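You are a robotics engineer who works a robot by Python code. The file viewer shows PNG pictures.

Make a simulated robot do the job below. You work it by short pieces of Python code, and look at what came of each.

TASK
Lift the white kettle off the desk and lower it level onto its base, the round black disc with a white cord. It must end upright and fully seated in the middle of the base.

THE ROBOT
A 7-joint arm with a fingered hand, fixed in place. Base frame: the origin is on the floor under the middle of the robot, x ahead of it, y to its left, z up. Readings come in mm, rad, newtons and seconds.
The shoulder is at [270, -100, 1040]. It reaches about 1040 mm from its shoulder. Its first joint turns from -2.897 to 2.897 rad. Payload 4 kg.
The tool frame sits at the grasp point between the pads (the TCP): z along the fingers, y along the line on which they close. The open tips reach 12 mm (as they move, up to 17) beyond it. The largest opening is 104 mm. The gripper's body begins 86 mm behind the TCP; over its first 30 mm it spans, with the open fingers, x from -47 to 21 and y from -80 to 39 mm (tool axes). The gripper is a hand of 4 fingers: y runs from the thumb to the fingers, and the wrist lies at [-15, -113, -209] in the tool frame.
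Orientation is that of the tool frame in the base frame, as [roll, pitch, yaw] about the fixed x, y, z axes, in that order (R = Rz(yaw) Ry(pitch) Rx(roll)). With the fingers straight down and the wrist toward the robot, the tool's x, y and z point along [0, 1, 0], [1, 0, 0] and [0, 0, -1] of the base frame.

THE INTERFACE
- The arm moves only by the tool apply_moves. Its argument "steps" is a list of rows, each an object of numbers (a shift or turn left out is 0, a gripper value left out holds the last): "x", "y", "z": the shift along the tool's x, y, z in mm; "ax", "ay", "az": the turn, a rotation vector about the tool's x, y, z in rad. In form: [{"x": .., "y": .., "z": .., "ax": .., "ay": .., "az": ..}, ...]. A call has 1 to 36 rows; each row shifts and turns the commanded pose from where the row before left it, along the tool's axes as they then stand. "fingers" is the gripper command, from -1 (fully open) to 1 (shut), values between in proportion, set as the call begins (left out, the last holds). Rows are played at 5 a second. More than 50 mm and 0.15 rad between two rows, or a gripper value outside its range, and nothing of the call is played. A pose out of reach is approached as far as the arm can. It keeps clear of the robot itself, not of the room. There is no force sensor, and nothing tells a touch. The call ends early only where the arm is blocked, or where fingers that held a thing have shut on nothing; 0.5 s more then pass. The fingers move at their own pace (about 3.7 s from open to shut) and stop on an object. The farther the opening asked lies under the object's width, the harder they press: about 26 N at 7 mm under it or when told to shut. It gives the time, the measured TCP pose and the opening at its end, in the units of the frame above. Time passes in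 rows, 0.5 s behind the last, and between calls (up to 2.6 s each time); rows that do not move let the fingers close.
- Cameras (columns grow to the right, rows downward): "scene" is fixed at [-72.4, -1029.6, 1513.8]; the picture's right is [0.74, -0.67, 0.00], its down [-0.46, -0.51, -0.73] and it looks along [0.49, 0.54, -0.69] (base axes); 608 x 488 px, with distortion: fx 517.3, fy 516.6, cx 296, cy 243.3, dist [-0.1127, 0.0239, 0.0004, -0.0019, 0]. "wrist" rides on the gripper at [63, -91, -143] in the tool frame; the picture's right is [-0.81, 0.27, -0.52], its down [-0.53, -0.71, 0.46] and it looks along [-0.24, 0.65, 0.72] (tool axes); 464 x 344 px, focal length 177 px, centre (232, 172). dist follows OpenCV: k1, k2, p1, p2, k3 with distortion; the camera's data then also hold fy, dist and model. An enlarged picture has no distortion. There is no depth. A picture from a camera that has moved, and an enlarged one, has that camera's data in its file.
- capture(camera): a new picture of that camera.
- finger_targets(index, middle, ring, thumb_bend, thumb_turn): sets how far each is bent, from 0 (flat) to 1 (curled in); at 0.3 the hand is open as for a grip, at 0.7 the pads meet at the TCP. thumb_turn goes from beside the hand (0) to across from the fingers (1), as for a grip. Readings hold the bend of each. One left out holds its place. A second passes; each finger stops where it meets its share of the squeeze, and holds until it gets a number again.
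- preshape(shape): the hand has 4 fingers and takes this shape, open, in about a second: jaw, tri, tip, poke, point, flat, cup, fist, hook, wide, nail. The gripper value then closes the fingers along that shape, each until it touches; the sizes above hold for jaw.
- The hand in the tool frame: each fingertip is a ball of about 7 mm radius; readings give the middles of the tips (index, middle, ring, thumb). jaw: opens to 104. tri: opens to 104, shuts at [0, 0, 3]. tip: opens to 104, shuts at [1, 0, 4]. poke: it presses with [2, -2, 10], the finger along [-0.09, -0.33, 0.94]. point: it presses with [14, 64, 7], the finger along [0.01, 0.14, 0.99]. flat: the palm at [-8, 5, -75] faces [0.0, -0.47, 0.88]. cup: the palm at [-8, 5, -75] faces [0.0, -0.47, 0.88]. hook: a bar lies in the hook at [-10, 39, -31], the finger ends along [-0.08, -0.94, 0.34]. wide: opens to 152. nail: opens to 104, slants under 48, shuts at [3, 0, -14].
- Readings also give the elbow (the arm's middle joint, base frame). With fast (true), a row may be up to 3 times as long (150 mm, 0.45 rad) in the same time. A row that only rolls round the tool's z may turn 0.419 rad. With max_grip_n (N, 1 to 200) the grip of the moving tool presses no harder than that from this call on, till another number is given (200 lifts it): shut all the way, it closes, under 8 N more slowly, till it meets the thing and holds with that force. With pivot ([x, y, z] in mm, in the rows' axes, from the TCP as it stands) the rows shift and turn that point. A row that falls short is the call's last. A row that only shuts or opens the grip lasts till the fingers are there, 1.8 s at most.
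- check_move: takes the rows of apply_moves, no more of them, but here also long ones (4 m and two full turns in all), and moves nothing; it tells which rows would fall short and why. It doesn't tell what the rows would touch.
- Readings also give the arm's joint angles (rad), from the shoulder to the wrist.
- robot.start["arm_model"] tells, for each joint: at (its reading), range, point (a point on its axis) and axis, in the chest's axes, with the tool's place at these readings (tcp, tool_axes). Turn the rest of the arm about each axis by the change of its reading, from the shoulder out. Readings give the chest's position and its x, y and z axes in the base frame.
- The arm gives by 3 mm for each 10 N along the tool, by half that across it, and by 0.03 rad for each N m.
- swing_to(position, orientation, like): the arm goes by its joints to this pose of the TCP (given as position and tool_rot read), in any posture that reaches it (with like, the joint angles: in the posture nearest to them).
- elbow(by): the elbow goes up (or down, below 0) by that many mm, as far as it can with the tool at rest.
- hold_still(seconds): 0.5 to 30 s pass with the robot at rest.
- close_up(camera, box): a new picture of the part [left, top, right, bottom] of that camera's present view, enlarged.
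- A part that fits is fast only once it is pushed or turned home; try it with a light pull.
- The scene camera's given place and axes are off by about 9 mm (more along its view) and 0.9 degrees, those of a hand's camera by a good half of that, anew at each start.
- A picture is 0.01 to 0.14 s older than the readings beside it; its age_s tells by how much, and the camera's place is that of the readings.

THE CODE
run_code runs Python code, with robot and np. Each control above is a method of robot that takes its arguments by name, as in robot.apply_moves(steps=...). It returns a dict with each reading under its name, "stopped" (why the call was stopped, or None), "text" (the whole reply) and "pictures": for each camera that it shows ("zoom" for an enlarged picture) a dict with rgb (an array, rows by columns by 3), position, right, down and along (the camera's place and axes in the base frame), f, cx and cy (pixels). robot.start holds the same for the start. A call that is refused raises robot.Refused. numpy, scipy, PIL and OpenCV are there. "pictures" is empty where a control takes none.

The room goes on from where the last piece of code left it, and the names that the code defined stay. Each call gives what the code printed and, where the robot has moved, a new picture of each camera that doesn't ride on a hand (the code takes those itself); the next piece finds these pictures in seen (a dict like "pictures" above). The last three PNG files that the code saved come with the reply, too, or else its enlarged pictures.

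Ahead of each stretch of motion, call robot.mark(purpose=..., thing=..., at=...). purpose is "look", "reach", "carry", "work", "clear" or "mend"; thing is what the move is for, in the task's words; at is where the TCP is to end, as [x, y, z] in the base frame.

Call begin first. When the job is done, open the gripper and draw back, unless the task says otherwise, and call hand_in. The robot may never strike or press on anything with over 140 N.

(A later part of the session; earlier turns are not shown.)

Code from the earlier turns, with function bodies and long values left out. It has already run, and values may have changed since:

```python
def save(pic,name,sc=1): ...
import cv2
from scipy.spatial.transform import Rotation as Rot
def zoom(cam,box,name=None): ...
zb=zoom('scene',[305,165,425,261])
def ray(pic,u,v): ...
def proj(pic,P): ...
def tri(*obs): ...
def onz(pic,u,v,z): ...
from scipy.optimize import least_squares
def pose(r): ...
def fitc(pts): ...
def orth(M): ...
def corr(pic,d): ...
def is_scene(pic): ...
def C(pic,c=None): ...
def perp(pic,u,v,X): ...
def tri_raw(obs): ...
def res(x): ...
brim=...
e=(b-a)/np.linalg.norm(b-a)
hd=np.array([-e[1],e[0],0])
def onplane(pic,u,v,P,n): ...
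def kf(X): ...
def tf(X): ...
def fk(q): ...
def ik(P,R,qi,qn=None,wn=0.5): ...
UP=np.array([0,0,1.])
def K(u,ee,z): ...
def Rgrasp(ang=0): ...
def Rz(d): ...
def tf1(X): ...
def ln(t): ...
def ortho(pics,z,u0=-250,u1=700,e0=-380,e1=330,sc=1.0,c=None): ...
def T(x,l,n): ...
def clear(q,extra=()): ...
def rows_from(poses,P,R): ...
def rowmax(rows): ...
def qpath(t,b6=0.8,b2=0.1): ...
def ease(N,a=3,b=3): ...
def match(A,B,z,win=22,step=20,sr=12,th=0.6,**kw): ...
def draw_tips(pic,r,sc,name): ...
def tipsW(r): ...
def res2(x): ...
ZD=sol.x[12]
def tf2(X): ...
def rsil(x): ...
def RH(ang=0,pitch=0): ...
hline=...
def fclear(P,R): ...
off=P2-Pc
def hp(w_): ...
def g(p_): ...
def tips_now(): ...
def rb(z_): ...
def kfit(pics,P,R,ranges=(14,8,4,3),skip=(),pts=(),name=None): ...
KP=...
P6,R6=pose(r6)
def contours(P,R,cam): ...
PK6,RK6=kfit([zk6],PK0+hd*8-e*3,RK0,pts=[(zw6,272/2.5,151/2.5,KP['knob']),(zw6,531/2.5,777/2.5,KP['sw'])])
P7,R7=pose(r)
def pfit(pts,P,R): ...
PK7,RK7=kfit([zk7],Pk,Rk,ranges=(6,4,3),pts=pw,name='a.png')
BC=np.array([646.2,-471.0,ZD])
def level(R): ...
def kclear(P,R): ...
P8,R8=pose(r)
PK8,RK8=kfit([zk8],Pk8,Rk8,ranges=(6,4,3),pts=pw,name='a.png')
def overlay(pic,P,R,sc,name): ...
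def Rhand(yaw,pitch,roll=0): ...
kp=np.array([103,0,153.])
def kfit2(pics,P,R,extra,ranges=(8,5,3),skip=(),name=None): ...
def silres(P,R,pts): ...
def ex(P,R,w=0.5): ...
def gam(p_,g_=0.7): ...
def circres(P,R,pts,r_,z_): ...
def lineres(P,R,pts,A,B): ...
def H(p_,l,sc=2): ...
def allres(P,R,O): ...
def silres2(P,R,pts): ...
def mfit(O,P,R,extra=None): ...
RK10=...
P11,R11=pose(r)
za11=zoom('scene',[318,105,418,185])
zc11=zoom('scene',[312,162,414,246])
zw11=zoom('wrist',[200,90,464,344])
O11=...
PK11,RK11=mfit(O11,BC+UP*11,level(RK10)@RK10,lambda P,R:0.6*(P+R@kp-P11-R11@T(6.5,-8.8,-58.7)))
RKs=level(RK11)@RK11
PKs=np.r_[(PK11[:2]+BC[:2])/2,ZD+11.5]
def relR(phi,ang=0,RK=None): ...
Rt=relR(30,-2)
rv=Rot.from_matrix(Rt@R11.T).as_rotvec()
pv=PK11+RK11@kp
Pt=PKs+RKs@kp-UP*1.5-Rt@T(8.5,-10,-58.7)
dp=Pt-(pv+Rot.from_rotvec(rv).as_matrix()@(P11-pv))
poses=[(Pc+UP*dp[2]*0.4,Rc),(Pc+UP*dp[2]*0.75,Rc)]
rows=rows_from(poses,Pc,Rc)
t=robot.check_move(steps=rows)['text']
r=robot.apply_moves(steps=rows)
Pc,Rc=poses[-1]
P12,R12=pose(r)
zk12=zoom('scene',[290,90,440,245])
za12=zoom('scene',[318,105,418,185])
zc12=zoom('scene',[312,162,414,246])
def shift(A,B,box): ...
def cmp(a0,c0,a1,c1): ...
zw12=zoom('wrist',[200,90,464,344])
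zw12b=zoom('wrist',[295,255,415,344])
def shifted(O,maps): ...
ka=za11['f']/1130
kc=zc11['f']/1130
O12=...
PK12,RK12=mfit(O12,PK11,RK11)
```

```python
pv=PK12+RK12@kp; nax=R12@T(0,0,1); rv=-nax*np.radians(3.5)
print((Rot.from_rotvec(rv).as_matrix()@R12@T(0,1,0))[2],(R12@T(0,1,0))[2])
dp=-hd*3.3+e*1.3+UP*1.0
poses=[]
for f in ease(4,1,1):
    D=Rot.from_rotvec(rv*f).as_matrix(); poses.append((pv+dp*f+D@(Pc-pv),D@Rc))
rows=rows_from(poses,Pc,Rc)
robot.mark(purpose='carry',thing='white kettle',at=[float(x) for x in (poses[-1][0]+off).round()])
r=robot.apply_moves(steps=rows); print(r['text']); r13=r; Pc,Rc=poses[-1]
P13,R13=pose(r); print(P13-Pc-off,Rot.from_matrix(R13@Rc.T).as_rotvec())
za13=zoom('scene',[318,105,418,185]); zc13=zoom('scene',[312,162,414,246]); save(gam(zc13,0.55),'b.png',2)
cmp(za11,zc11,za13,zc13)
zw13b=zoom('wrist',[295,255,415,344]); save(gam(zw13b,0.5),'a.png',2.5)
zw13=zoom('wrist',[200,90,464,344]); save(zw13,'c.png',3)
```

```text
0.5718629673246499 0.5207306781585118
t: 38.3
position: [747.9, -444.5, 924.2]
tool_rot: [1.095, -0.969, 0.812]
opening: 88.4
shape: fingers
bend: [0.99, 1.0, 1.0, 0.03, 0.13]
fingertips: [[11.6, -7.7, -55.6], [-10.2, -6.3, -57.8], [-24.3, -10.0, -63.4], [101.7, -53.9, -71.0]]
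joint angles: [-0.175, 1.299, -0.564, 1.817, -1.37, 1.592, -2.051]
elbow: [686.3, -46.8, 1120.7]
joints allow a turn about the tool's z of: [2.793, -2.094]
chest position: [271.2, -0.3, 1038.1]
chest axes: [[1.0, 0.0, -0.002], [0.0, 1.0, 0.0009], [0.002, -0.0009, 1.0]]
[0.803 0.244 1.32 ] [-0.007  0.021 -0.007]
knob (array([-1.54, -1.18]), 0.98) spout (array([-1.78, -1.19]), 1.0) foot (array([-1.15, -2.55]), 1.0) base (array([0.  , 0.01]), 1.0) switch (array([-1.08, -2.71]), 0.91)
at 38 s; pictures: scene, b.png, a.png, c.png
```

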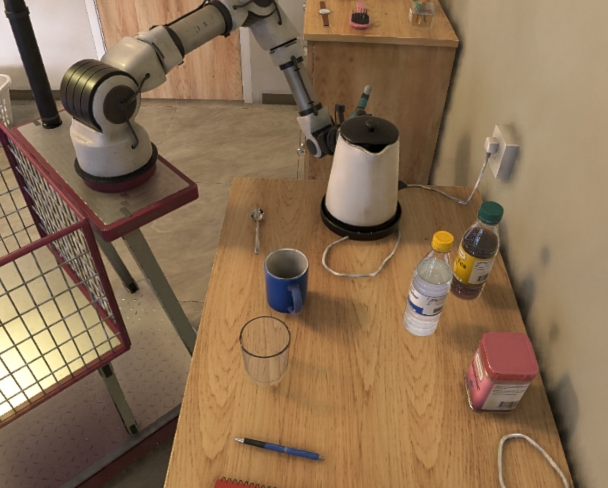

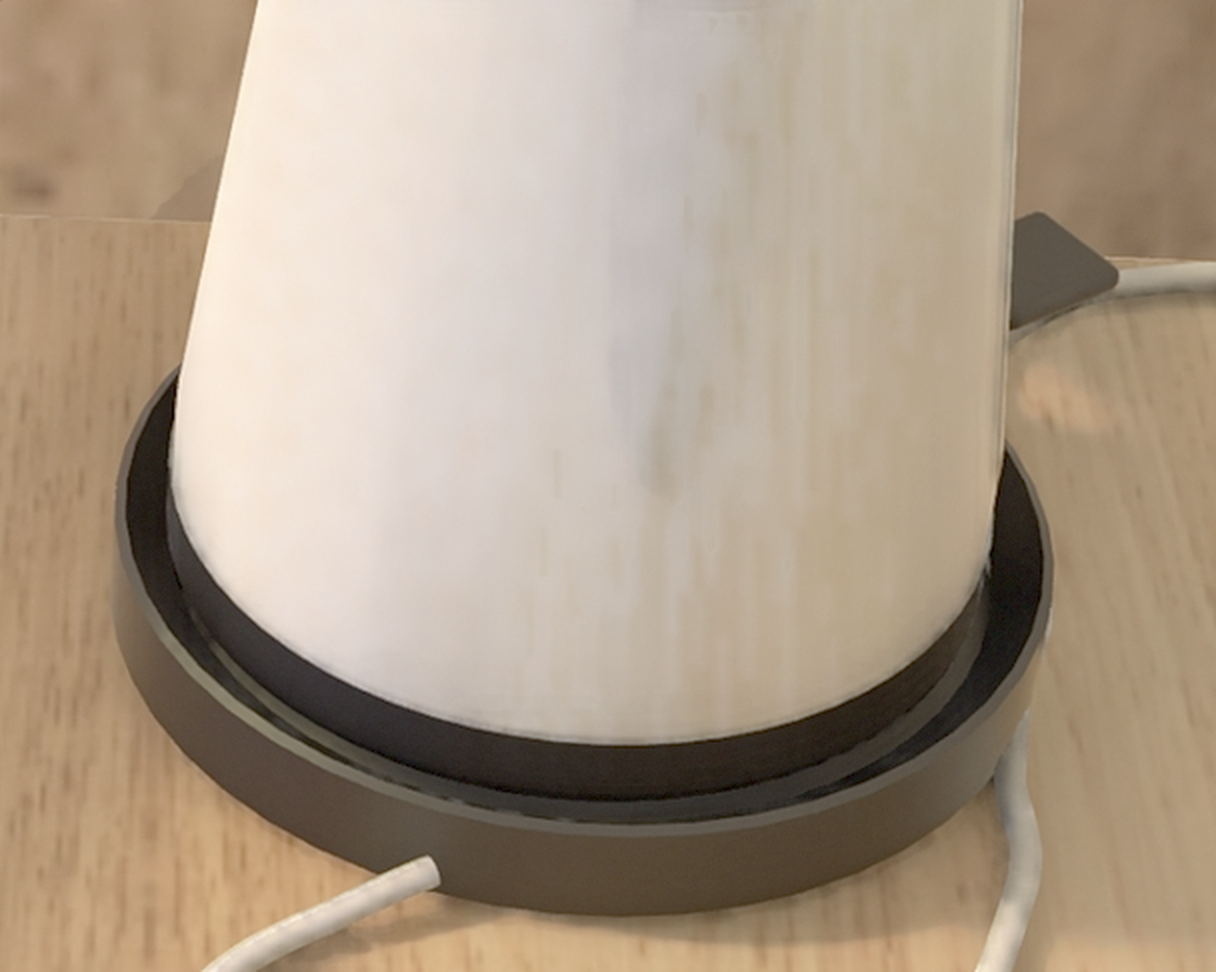

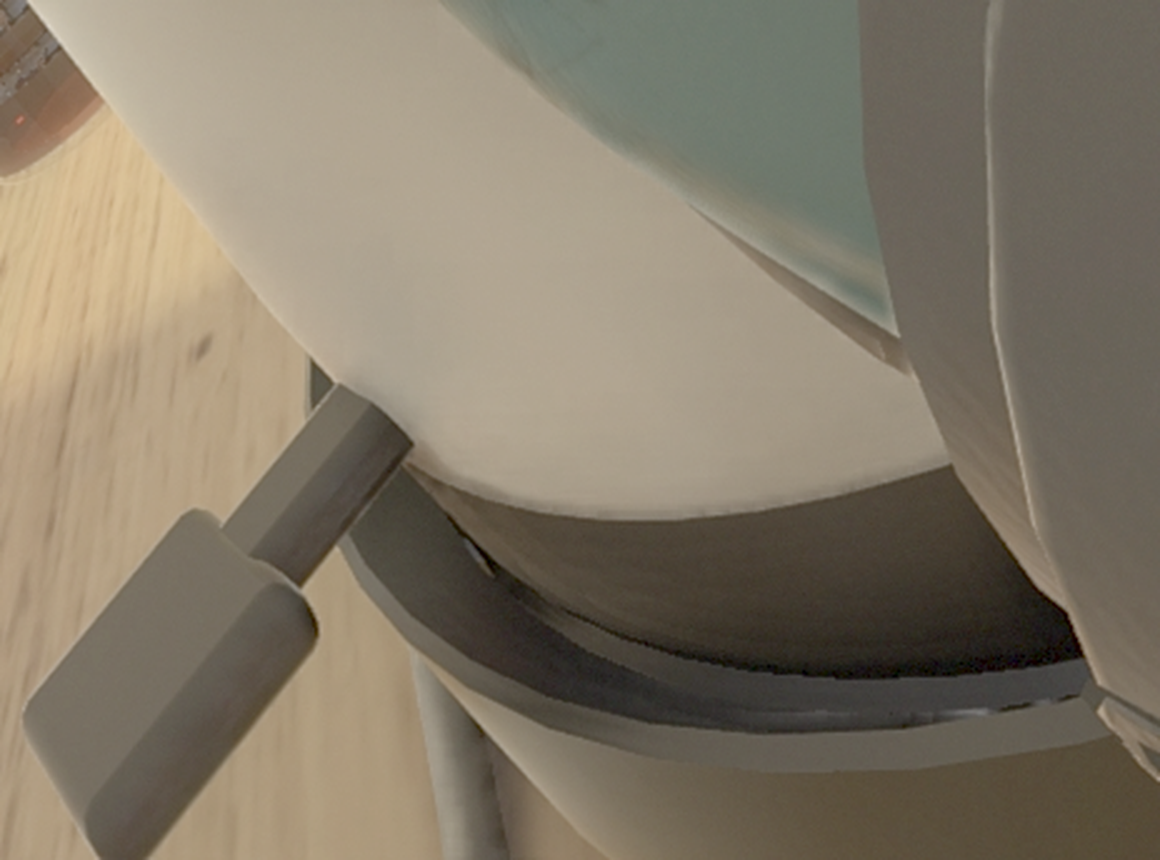

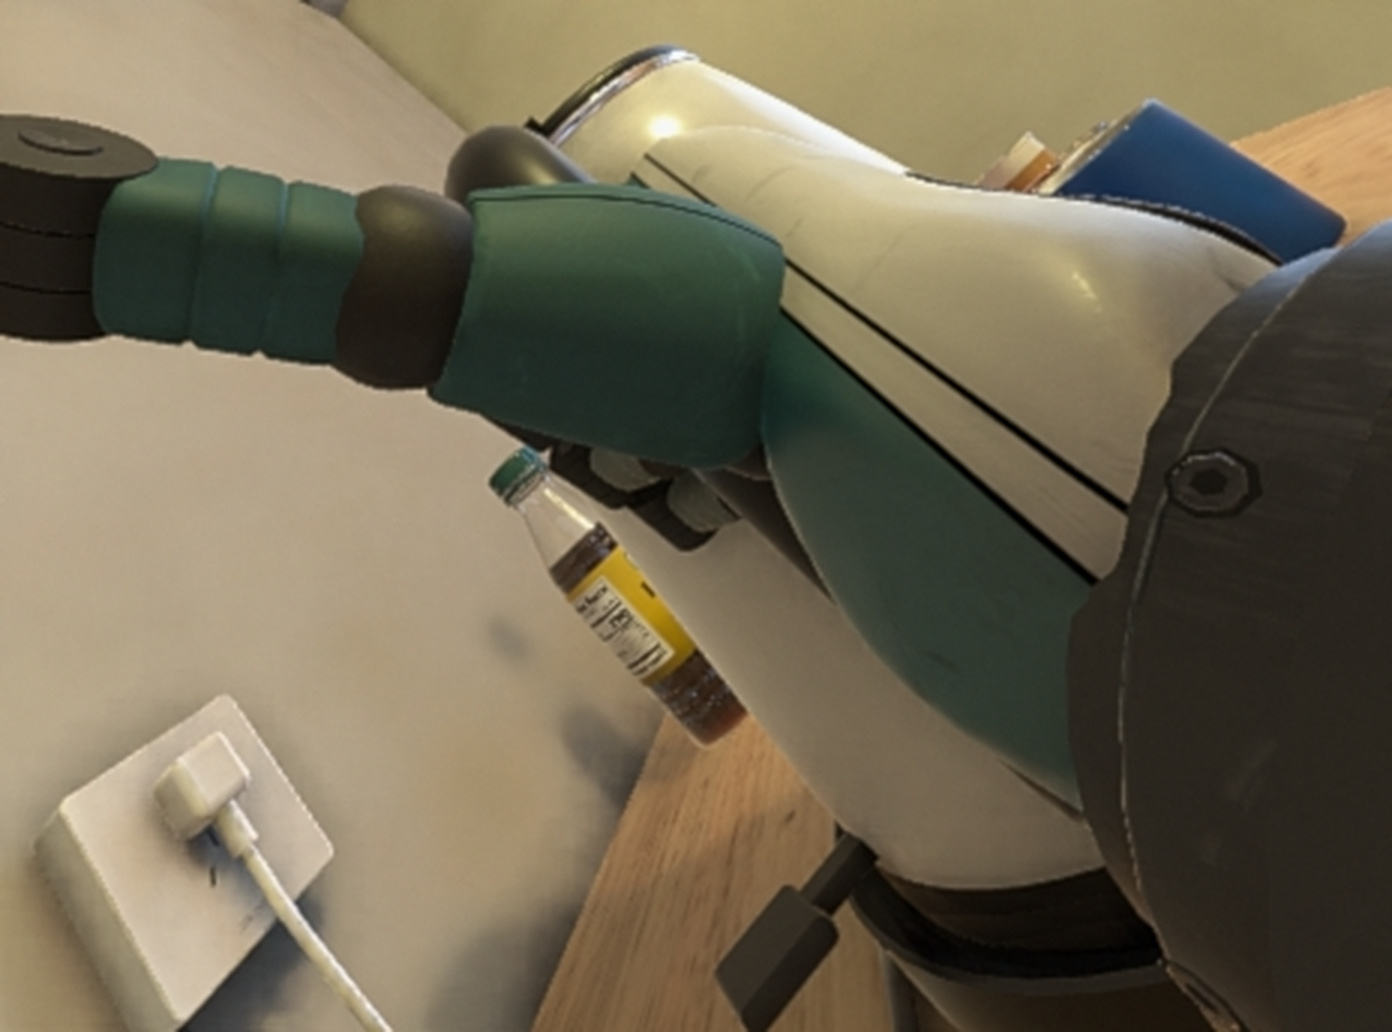

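```python
Wc={'rim':H(zw13b,[(345,562),(400,625),(470,680),(560,728),(680,760),(800,772),(920,767),(1040,752),(1110,738)],2.5),
 'floor':H(zw13b,[(520,597),(580,643),(660,683),(740,705),(860,713),(980,710),(1075,698)],2.5),
 'foot':H(zw13b,[(520,585),(580,620),(660,650),(760,670),(860,678),(960,675),(1080,658)],2.5),
 'white':H(zw13b,[(415,462),(470,492),(560,515),(650,521),(760,511),(860,490),(945,466)],2.5)}
Sc={'rim':H(zb,brim),'floor':H(zb,[(212,410),(232,360),(285,310),(380,264),(520,243),(660,258),(780,300),(868,370),(913,465)])+H(zc13,[(815,790),(880,755),(940,703)]),
 'foot':H(zc13,[(230,660),(300,718),(400,765),(520,794),(620,801),(740,792),(840,760),(920,705),(965,645)]),
 'white':H(zc13,[(176,515),(220,592),(295,657),(415,713),(535,739),(615,745),(735,735),(845,701),(935,645),(981,582)])}
def fb(x):
    B=BC+np.r_[x[0:2],0]; Kc=B+x[2]*hd+x[3]*e; dw=x[4:7]; I=np.eye(3); out=[]
    for D,sh in ((Sc,np.zeros(3)),(Wc,dw)):
        out+=[circres(B+sh,I,D['rim'],x[7],19.3),circres(B+sh,I,D['floor'],x[8],x[9]),circres(Kc+sh,I,D['foot'],x[10],x[9]),circres(Kc+sh,I,D['white'],x[11],x[9]+x[12])]
    return np.r_[np.concatenate(out),dw*0.15]
so=least_squares(fb,[0,0,0,0,0,0,0,90,79.5,12,77,77.5,14]); print(so.x.round(1),np.std(so.fun).round(2)); print((0.4*np.sqrt(np.diag(np.linalg.inv(so.jac.T@so.jac)))).round(1))
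```

```text
[-0.3 -0.1  1.3 -1.   2.3  0.5  0.9 90.  78.2 12.6 75.9 78.8 17.8] 0.58
[0.2 0.1 0.2 0.2 0.6 1.8 1.1 0.1 0.1 0.2 0.2 0.3 0.4]
at 38 s; pictures: none, as the robot has not moved
```

```python
FM=[((9,-11.5,-84),(44,25.6,16.6),(47,41,38),(79,76,74),(86,166,232)),
    ((-10,-7,-87),(48,29,18.8),(25,59,79),(59.5,93.5,113),(82,172,237)),
    ((-29,-14,-87),(46.5,27,18),(29,49,65),(59,86,105),(82,172,240))]
def fmodel(bs):
    out=[]
    for (m,L,a3,a7,a10),b in zip(FM,bs):
        an=np.radians([np.interp(b,[.3,.7,1],[a3[i],a7[i],a10[i]]) for i in range(3)]); p_=np.array(m,float); pts=[p_]
        for l_,t in zip(L,an): p_=p_+l_*np.array([0,np.cos(t),np.sin(t)]); pts.append(p_)
        out.append(pts)
    return out
print([f[-1].round() for f in fmodel([1,1,1])],[f[-1].round() for f in fmodel([.7,.7,.7])])
def dens(fs): return [np.array([T(*(a+(b-a)*t)) for a,b in zip(f,f[1:]) for t in np.linspace(0,1,9)]) for f in fs]
PKf,RKf=PK12-hd*0.4,RK12
Hl=np.array([[u,0,z_] for u,z_ in hline])
def fcl(P,R,fps):
    out=[]
    for f in fps:
        X=(P+f@R.T-PKf)@RKf
        out.append((np.min(np.linalg.norm(X[:,None]-Hl[None],axis=2))-19.5,np.min(np.hypot(X[:,0],X[:,1])-rb(X[:,2]))-8))
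    return np.array(out).T.round(1)
print(ln(R13.T@(PKf+RKf@kp-P13)))
for bs in ([1,1,1],[.9,.9,.9],[.85,.85,.85],[.8,.8,.8],[.75,.75,.75],[.7,.7,.7],[.65,.65,.65]):
    print(bs,fcl(P13,R13,dens(fmodel(bs))).tolist(),[f[-1].round().tolist() for f in fmodel(bs)])
```

```text
[array([  9., -43., -47.]), array([-10., -39., -51.]), array([-29., -43., -53.])] [array([ 9.,  8., -0.]), array([-10.,   8.,   1.]), array([-29.,   7.,  -3.])]
[ 13.4 -11.5 -61.5]
[1, 1, 1] [[-3.9, -4.5, 1.7], [26.3, 8.0, 0.3]] [[9.0, -43.0, -47.0], [-10.0, -39.0, -51.0], [-29.0, -43.0, -53.0]]
[0.9, 0.9, 0.9] [[3.0, 15.4, 18.2], [25.3, 3.8, -3.9]] [[9.0, -42.0, -22.0], [-10.0, -36.0, -30.0], [-29.0, -40.0, -31.0]]
[0.85, 0.85, 0.85] [[3.4, 15.6, 27.9], [24.8, 1.5, -6.3]] [[9.0, -34.0, -11.0], [-10.0, -30.0, -19.0], [-29.0, -33.0, -20.0]]
[0.8, 0.8, 0.8] [[3.8, 14.3, 28.5], [24.2, -0.9, -8.6]] [[9.0, -22.0, -3.0], [-10.0, -20.0, -9.0], [-29.0, -22.0, -11.0]]
[0.75, 0.75, 0.75] [[4.1, 12.8, 29.0], [23.6, -3.2, -10.9]] [[9.0, -7.0, 1.0], [-10.0, -7.0, -3.0], [-29.0, -9.0, -5.0]]
[0.7, 0.7, 0.7] [[4.3, 10.4, 27.6], [23.0, -5.5, -13.2]] [[9.0, 8.0, -0.0], [-10.0, 8.0, 1.0], [-29.0, 7.0, -3.0]]
[0.65, 0.65, 0.65] [[5.3, 7.6, 25.8], [20.6, -8.1, -15.3]] [[9.0, 14.0, -2.0], [-10.0, 15.0, -1.0], [-29.0, 13.0, -4.0]]
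at 38 s; pictures: none, as the robot has not moved
```

```python
RKs=level(RKf)@RKf; pvw=PKf+RKf@kp
def rp(phi,ang,x,l,n):
    R=relR(phi,ang); return pvw-R@T(x,l,n),R
fA=dens(fmodel([.73,.88,.94])); 
for phi in (0,8,15):
    for l_ in (-9,-7,-5):
        P,R=rp(phi,0,17,l_,-59)
        print(phi,l_,fcl(P,R,fA).tolist(),[ (b,np.min([fcl(*rp(phi,0,17,l_,n_),dens(fmodel([.72,b,b]))) for n_ in range(-59,20,4)],axis=0).tolist()) for b in (.75,)])
```

```text
0 -9 [[0.6, 9.5, 2.2], [26.1, 12.9, 20.9]] [(0.75, [[0.6, 2.5, 2.0], [19.0, 3.5, 8.3]])]
0 -7 [[-1.4, 7.6, 0.3], [28.0, 14.8, 22.9]] [(0.75, [[-1.3, 0.5, 0.0], [21.0, 5.5, 10.3]])]
0 -5 [[-3.4, 5.7, -1.6], [30.0, 16.8, 24.8]] [(0.75, [[-3.3, -1.5, -2.0], [23.0, 7.5, 12.3]])]
8 -9 [[1.6, 12.8, 0.6], [25.1, 9.7, 14.8]] [(0.75, [[1.7, 6.2, 8.2], [18.3, 0.5, 2.4]])]
8 -7 [[-0.3, 11.0, 1.3], [27.0, 11.6, 16.7]] [(0.75, [[-0.2, 4.3, 6.3], [20.2, 2.4, 4.4]])]
8 -5 [[-2.2, 9.2, 2.2], [28.9, 13.5, 18.6]] [(0.75, [[-2.1, 2.3, 4.4], [22.1, 4.3, 6.3]])]
15 -9 [[2.5, 14.5, -0.4], [24.4, 7.3, 9.8]] [(0.75, [[2.6, 9.3, 13.6], [17.8, -1.7, -2.3]])]
15 -7 [[0.6, 13.8, -0.3], [26.3, 9.1, 11.6]] [(0.75, [[0.7, 7.4, 11.7], [19.6, 0.2, -0.4]])]
15 -5 [[-1.2, 12.0, -0.1], [28.1, 10.9, 13.4]] [(0.75, [[-1.1, 5.5, 9.9], [21.5, 2.0, 1.4]])]
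at 38 s; pictures: none, as the robot has not moved
```

```python
robot.mark(purpose='clear',thing='white kettle',at=[float(x) for x in rp(4,0,17,-9,-59)[0].round()])
r=robot.finger_targets(index=0.72,middle=0.87,ring=0.93); print(r['text']); r14=r; P14,R14=pose(r)
print([ln(t) for t in r['fingertips']]); print(P14-Pc-off,Rot.from_matrix(R14@Rc.T).as_rotvec())
za14=zoom('scene',[318,105,418,185]); zc14=zoom('scene',[312,162,414,246]); cmp(za13,zc13,za14,zc14)
zw14=zoom('wrist',[200,90,464,344]); save(zw14,'c.png',3)
print(tips_now())
```

```text
t: 39.6
position: [746.6, -443.8, 923.1]
tool_rot: [1.077, -0.986, 0.831]
opening: 89.6
shape: fingers
bend: [0.92, 0.9, 0.93, 0.03, 0.13]
fingertips: [[10.2, -13.4, -42.0], [-9.2, -12.5, -39.0], [-22.1, -17.1, -50.1], [101.7, -53.9, -71.0]]
joint angles: [-0.173, 1.295, -0.56, 1.812, -1.363, 1.587, -2.039]
elbow: [686.5, -48.5, 1122.3]
chest position: [271.1, -0.4, 1038.1]
chest axes: [[1.0, 0.0, -0.0019], [0.0, 1.0, 0.0009], [0.0019, -0.0009, 1.0]]
[array([ 10.2, -31.6, -30.7]), array([ -9.2, -29.4, -28.5]), array([-22.1, -38.7, -36.1]), array([101.7, -81. , -37.2])]
[-0.497  0.944  0.22 ] [-0.002  0.002 -0.003]
knob (array([-1.85,  3.21]), 0.98) spout (array([-3.42,  3.6 ]), 0.98) foot (array([-1.22,  3.78]), 0.99) base (array([-0.  , -0.01]), 1.0) switch (array([-1.02,  5.15]), 0.83)
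[array([ 10.5, -31.9, -32.4]), array([ -9.2, -29.4, -28.8]), array([-21.6, -39.6, -35.8]), array([101.7, -81.4, -37.3])]
at 40 s; pictures: scene, c.png
```

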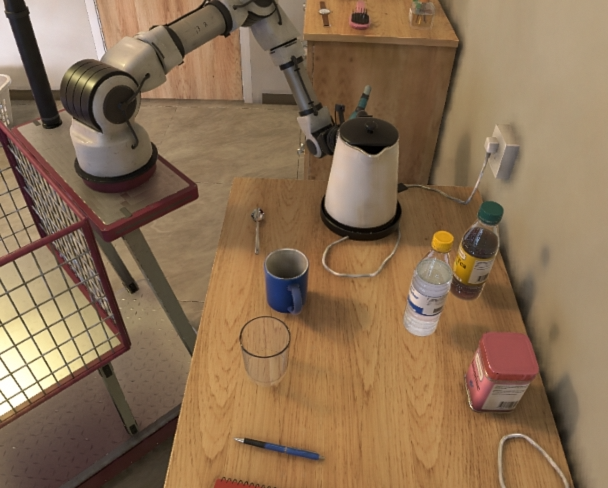

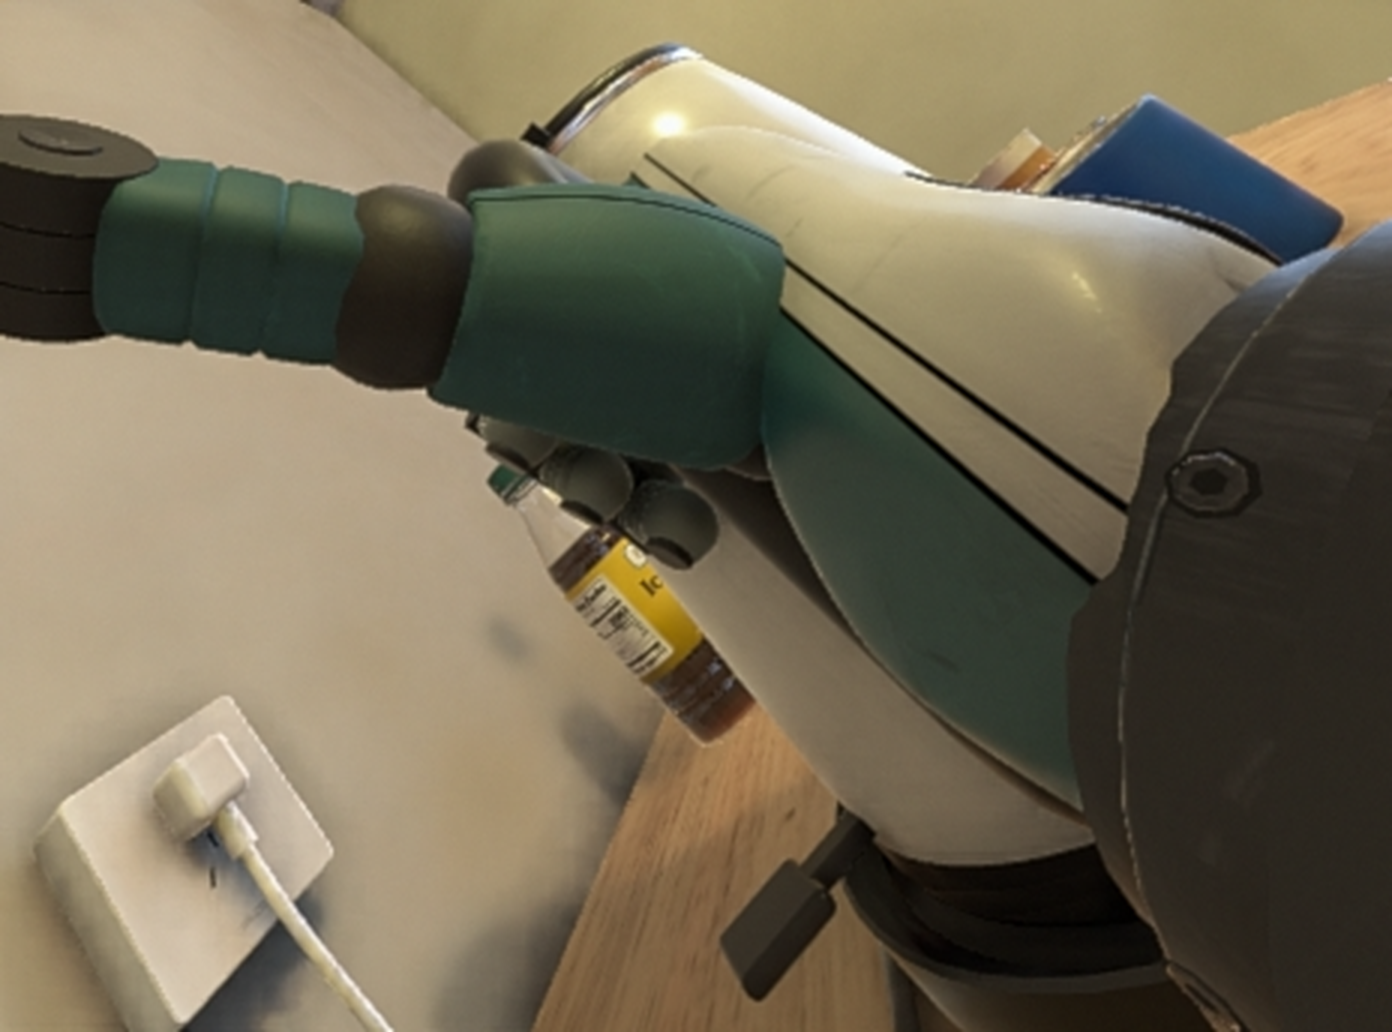

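```python
zw14b=zoom('wrist',[295,255,415,344]); save(gam(zw14b,0.5),'a.png',2.5)
za14=zoom('scene',[318,105,418,185]); zc14=zoom('scene',[312,162,414,246]); cmp(za13,zc13,za14,zc14)
save(gam(zc14,0.55),'b.png',2); save(gam(za14),'c.png',2)
BOX={'knob':(0,(280,88,380,180),KP['knob']),'spout':(0,(270,270,410,325),KP['spout']),'hinge':(0,(235,50,335,80),(62.5,0,198)),'lidL':(0,(125,140,160,200),None),'lidR':(0,(470,150,505,215),None),'footL':(1,(80,240,150,335),None),'footR':(1,(440,270,505,345),None),'foot':(1,(200,340,420,390),None)}
REF=(za13,zc13); PREF=BC+hd*1.3-e*1.0+UP*13.5; RREF=RKs.copy()
def kmove(a1,c1):
    obs=[]
    for k,(i,box,m) in BOX.items():
        d_,sc=shift(REF[i],(a1,c1)[i],box)
        if m is None: m=(0,0,199) if i==0 else (0,0,16)
        obs.append((REF[i],np.array(m),d_,sc))
    def f(x): return np.concatenate([(proj(C(p_),PREF+x[0]*hd+x[1]*e+Rz(x[2])@RREF@m)[0]-proj(C(p_),PREF+RREF@m)[0])*1130/p_['f']-d_ for p_,m,d_,sc in obs])
    so=least_squares(f,[0,0,0],loss='cauchy',f_scale=0.3); print('offset from middle',(so.x[:2]+[1.3,-1.0]).round(1),'dyaw',so.x[2].round(1),'res',so.fun.round(1))
    return so.x
km=kmove(za14,zc14)
```

```text
knob (array([-1.85,  3.21]), 0.98) spout (array([-3.42,  3.6 ]), 0.98) foot (array([-1.21,  3.78]), 0.99) base (array([-0.  , -0.01]), 1.0) switch (array([-0.98,  5.14]), 0.83)
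offset from middle [-4.4 -2.5] dyaw -2.3 res [ 0.   0.1 -1.2  0.1 -0.1  0.1  0.2  0.1 -0.2 -0.1  0.3 -0.   0.  -0.2  0.  -0.3]
at 40 s; pictures: a.png, b.png, c.png
```

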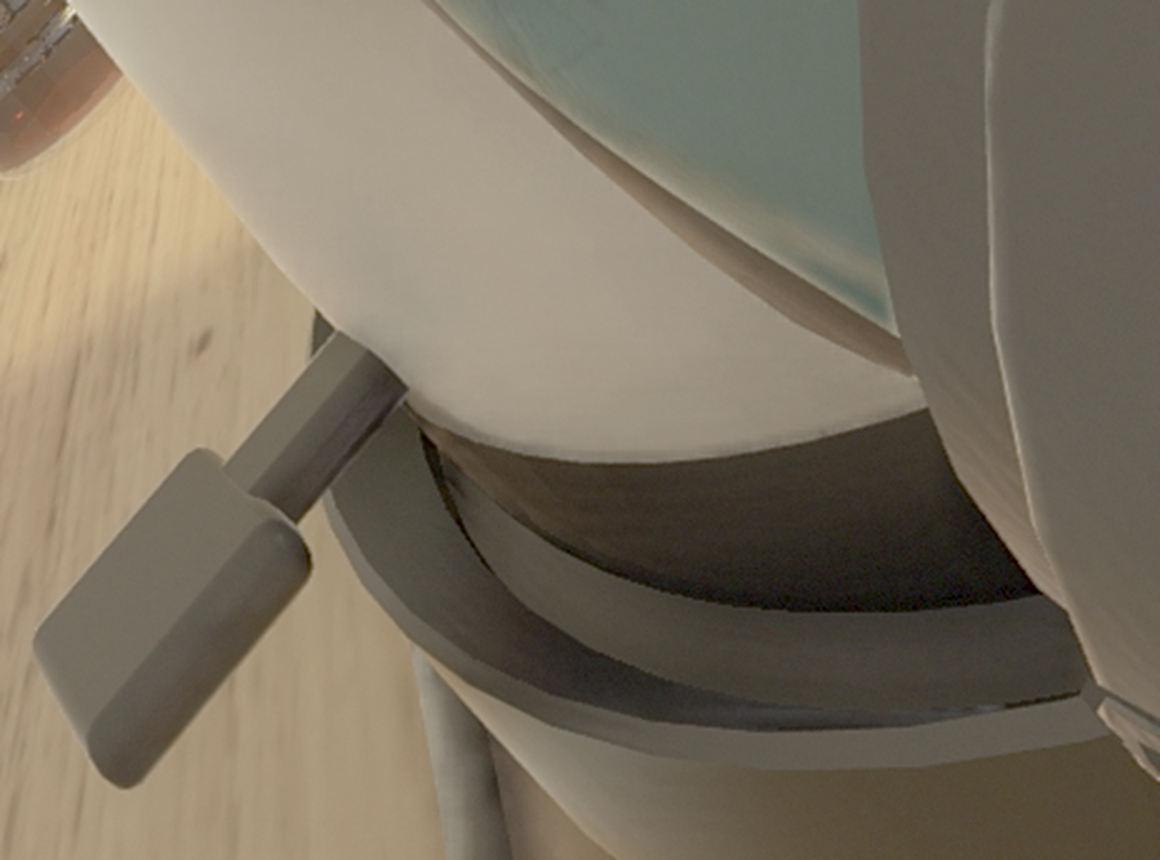

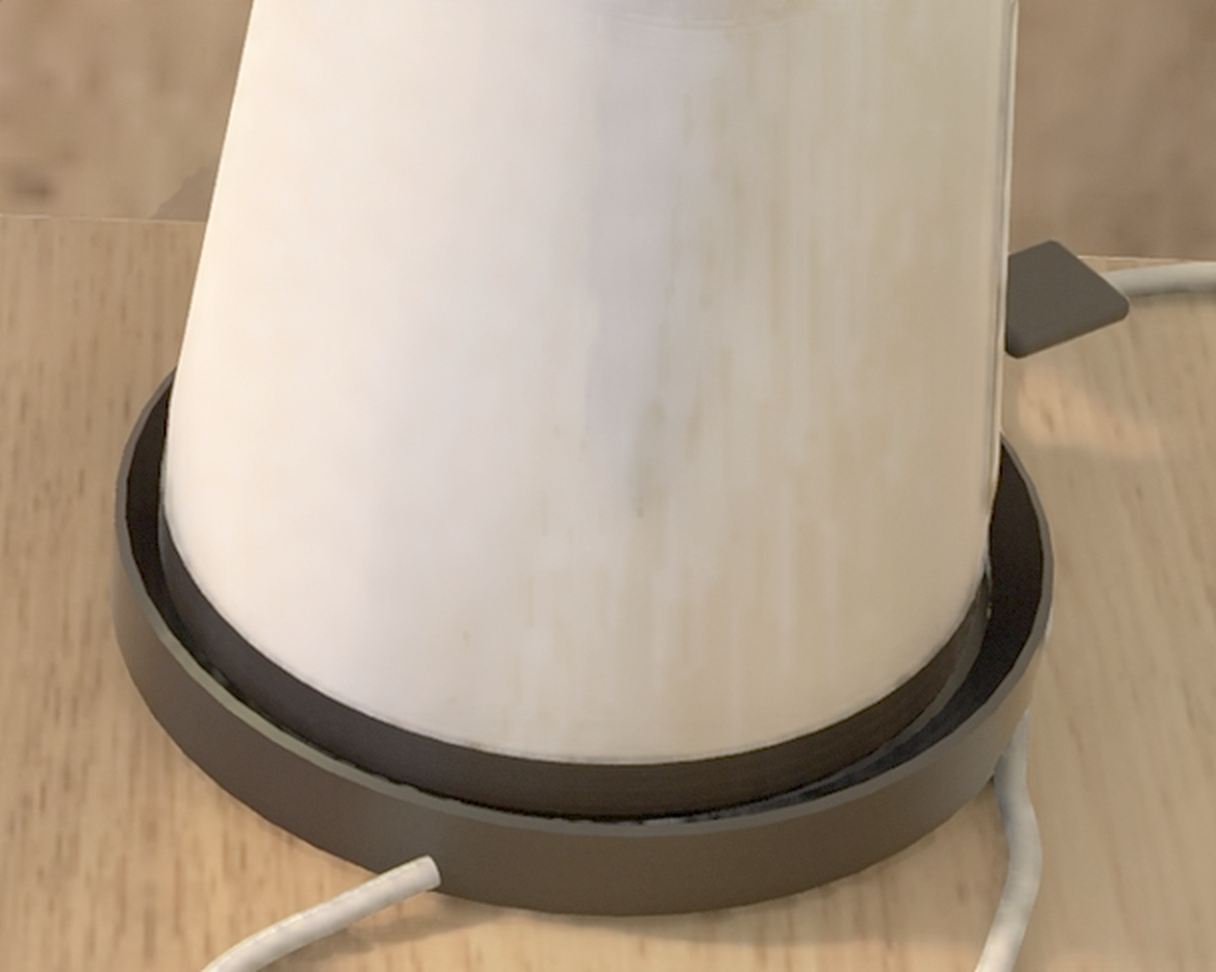

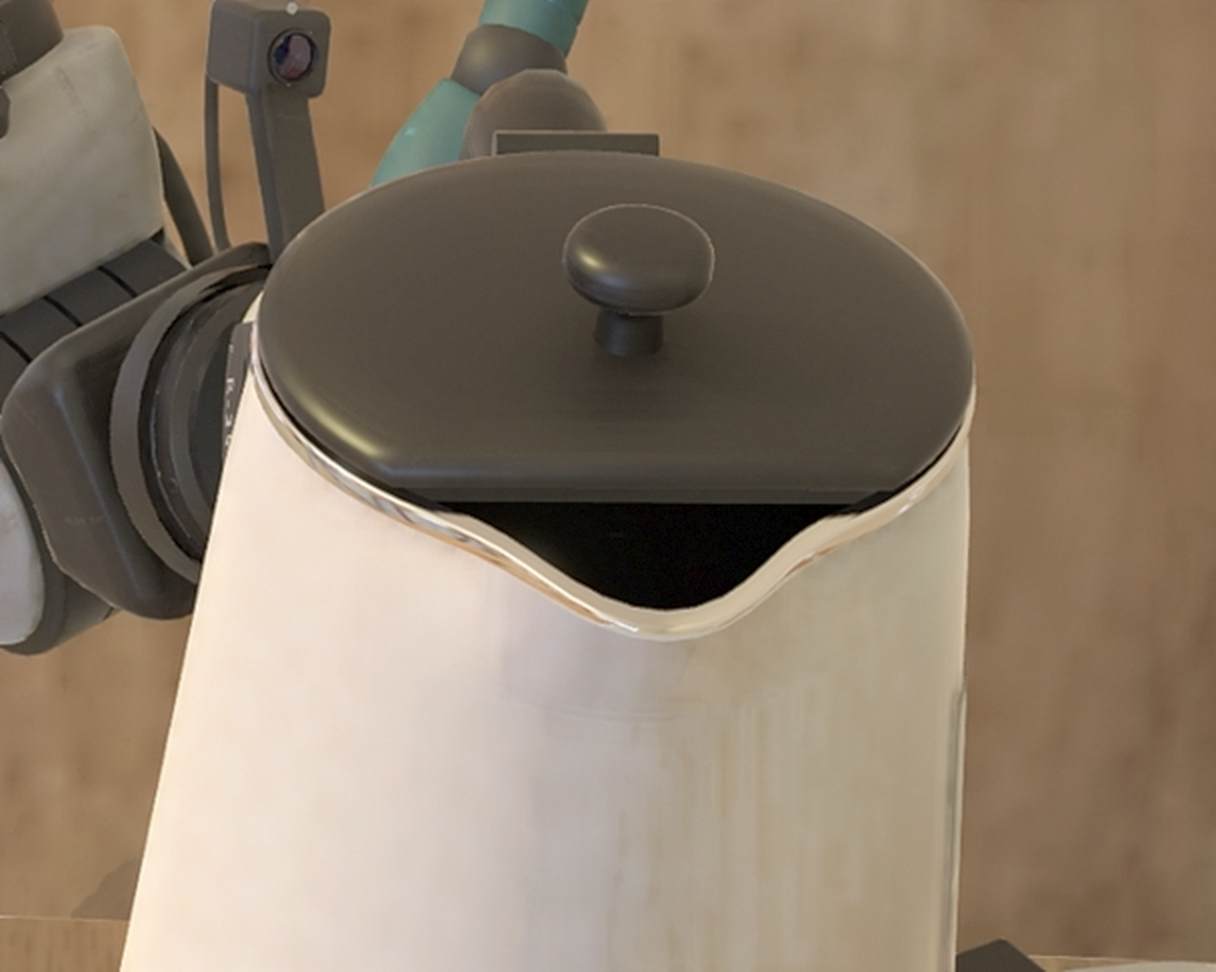

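```python
Pt,Rt=rp(4,0,17,-7.5,-61)
rv=Rot.from_matrix(Rt@R14.T).as_rotvec(); pv=P14+R14@T(10,-5,-59)
dp=Pt-(pv+Rot.from_rotvec(rv).as_matrix()@(P14-pv)); print(np.degrees(np.linalg.norm(rv)),dp@hd,dp@e,dp[2])
poses=[]
for f in ease(11,2,3):
    D=Rot.from_rotvec(rv*f).as_matrix(); poses.append((pv+dp*np.array([f,f,min(1,1.5*f)])+D@(Pc-pv),D@Rc))
rows=rows_from(poses,Pc,Rc); t=robot.check_move(steps=rows)['text']; print(rowmax(rows),t)
assert t.startswith('every row') and np.linalg.norm(dp)<12
robot.mark(purpose='clear',thing='white kettle',at=[float(x) for x in Pt.round()])
r=robot.apply_moves(steps=rows); print(r['text']); r15=r; Pc,Rc=poses[-1]; P15,R15=pose(r)
print([ln(t) for t in r['fingertips']]); print(P15-Pt,Rot.from_matrix(R15@Rt.T).as_rotvec())
za15=zoom('scene',[318,105,418,185]); zc15=zoom('scene',[312,162,414,246]); cmp(za13,zc13,za15,zc15); km=kmove(za15,zc15)
zw15=zoom('wrist',[180,50,444,304]); save(zw15,'c.png',3)
save(gam(zc15,0.55),'b.png',2); save(gam(zoom('scene',[310,85,410,165])),'a.png',2)
```

```text
29.559623637963327 5.142417627819233 0.9376449577070147 -6.157047701586976
(np.float64(2.1824556320161954), np.float64(0.06069561860385941)) every row is in reach
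fingertips at the last pose, as now bent (base frame): [[753.0, -391.0, 921.0], [753.0, -396.0, 902.0], [754.0, -384.0, 888.0], [785.0, -345.0, 1009.0]]
t: 42.3
position: [756.1, -436.4, 912.8]
tool_rot: [0.99, -1.5, 0.955]
opening: 110.1
shape: fingers
bend: [0.77, 0.87, 0.93, 0.04, 0.13]
fingertips: [[5.2, -9.4, -6.9], [-9.8, -13.9, -33.0], [-25.3, -16.0, -49.2], [101.7, -53.9, -71.0]]
joint angles: [-0.145, 1.065, -0.435, 1.855, -1.295, 1.332, -1.934]
elbow: [656.9, -59.6, 1213.0]
joints allow a turn about the tool's z of: [2.443, -3.142]
chest position: [271.1, -0.5, 1038.1]
chest axes: [[1.0, 0.0, -0.0019], [0.0, 1.0, 0.001], [0.0019, -0.001, 1.0]]
[array([  5.2, -11.5,  -1.7]), array([ -9.8, -27.8, -22.6]), array([-25.3, -37.3, -35.9]), array([101.7, -81. , -37.2])]
[1.15  0.245 0.013] [-0.005 -0.004  0.006]
knob (array([-3.05,  1.47]), 0.98) spout (array([-5.77,  1.65]), 0.96) foot (array([-1.93,  1.85]), 1.0) base (array([ 0.03, -0.04]), 1.0) switch (array([1.8 , 4.61]), 0.82)
offset from middle [-1.5 -3. ] dyaw -3.7 res [ 0.1  0.1 -1.9  0.1 -0.1 -0.   0.1  0.1 -0.2  0.4 -0.  -0.2  0.  -0.2  0.1 -0.2]
at 42 s; pictures: scene, c.png, b.png, a.png
```

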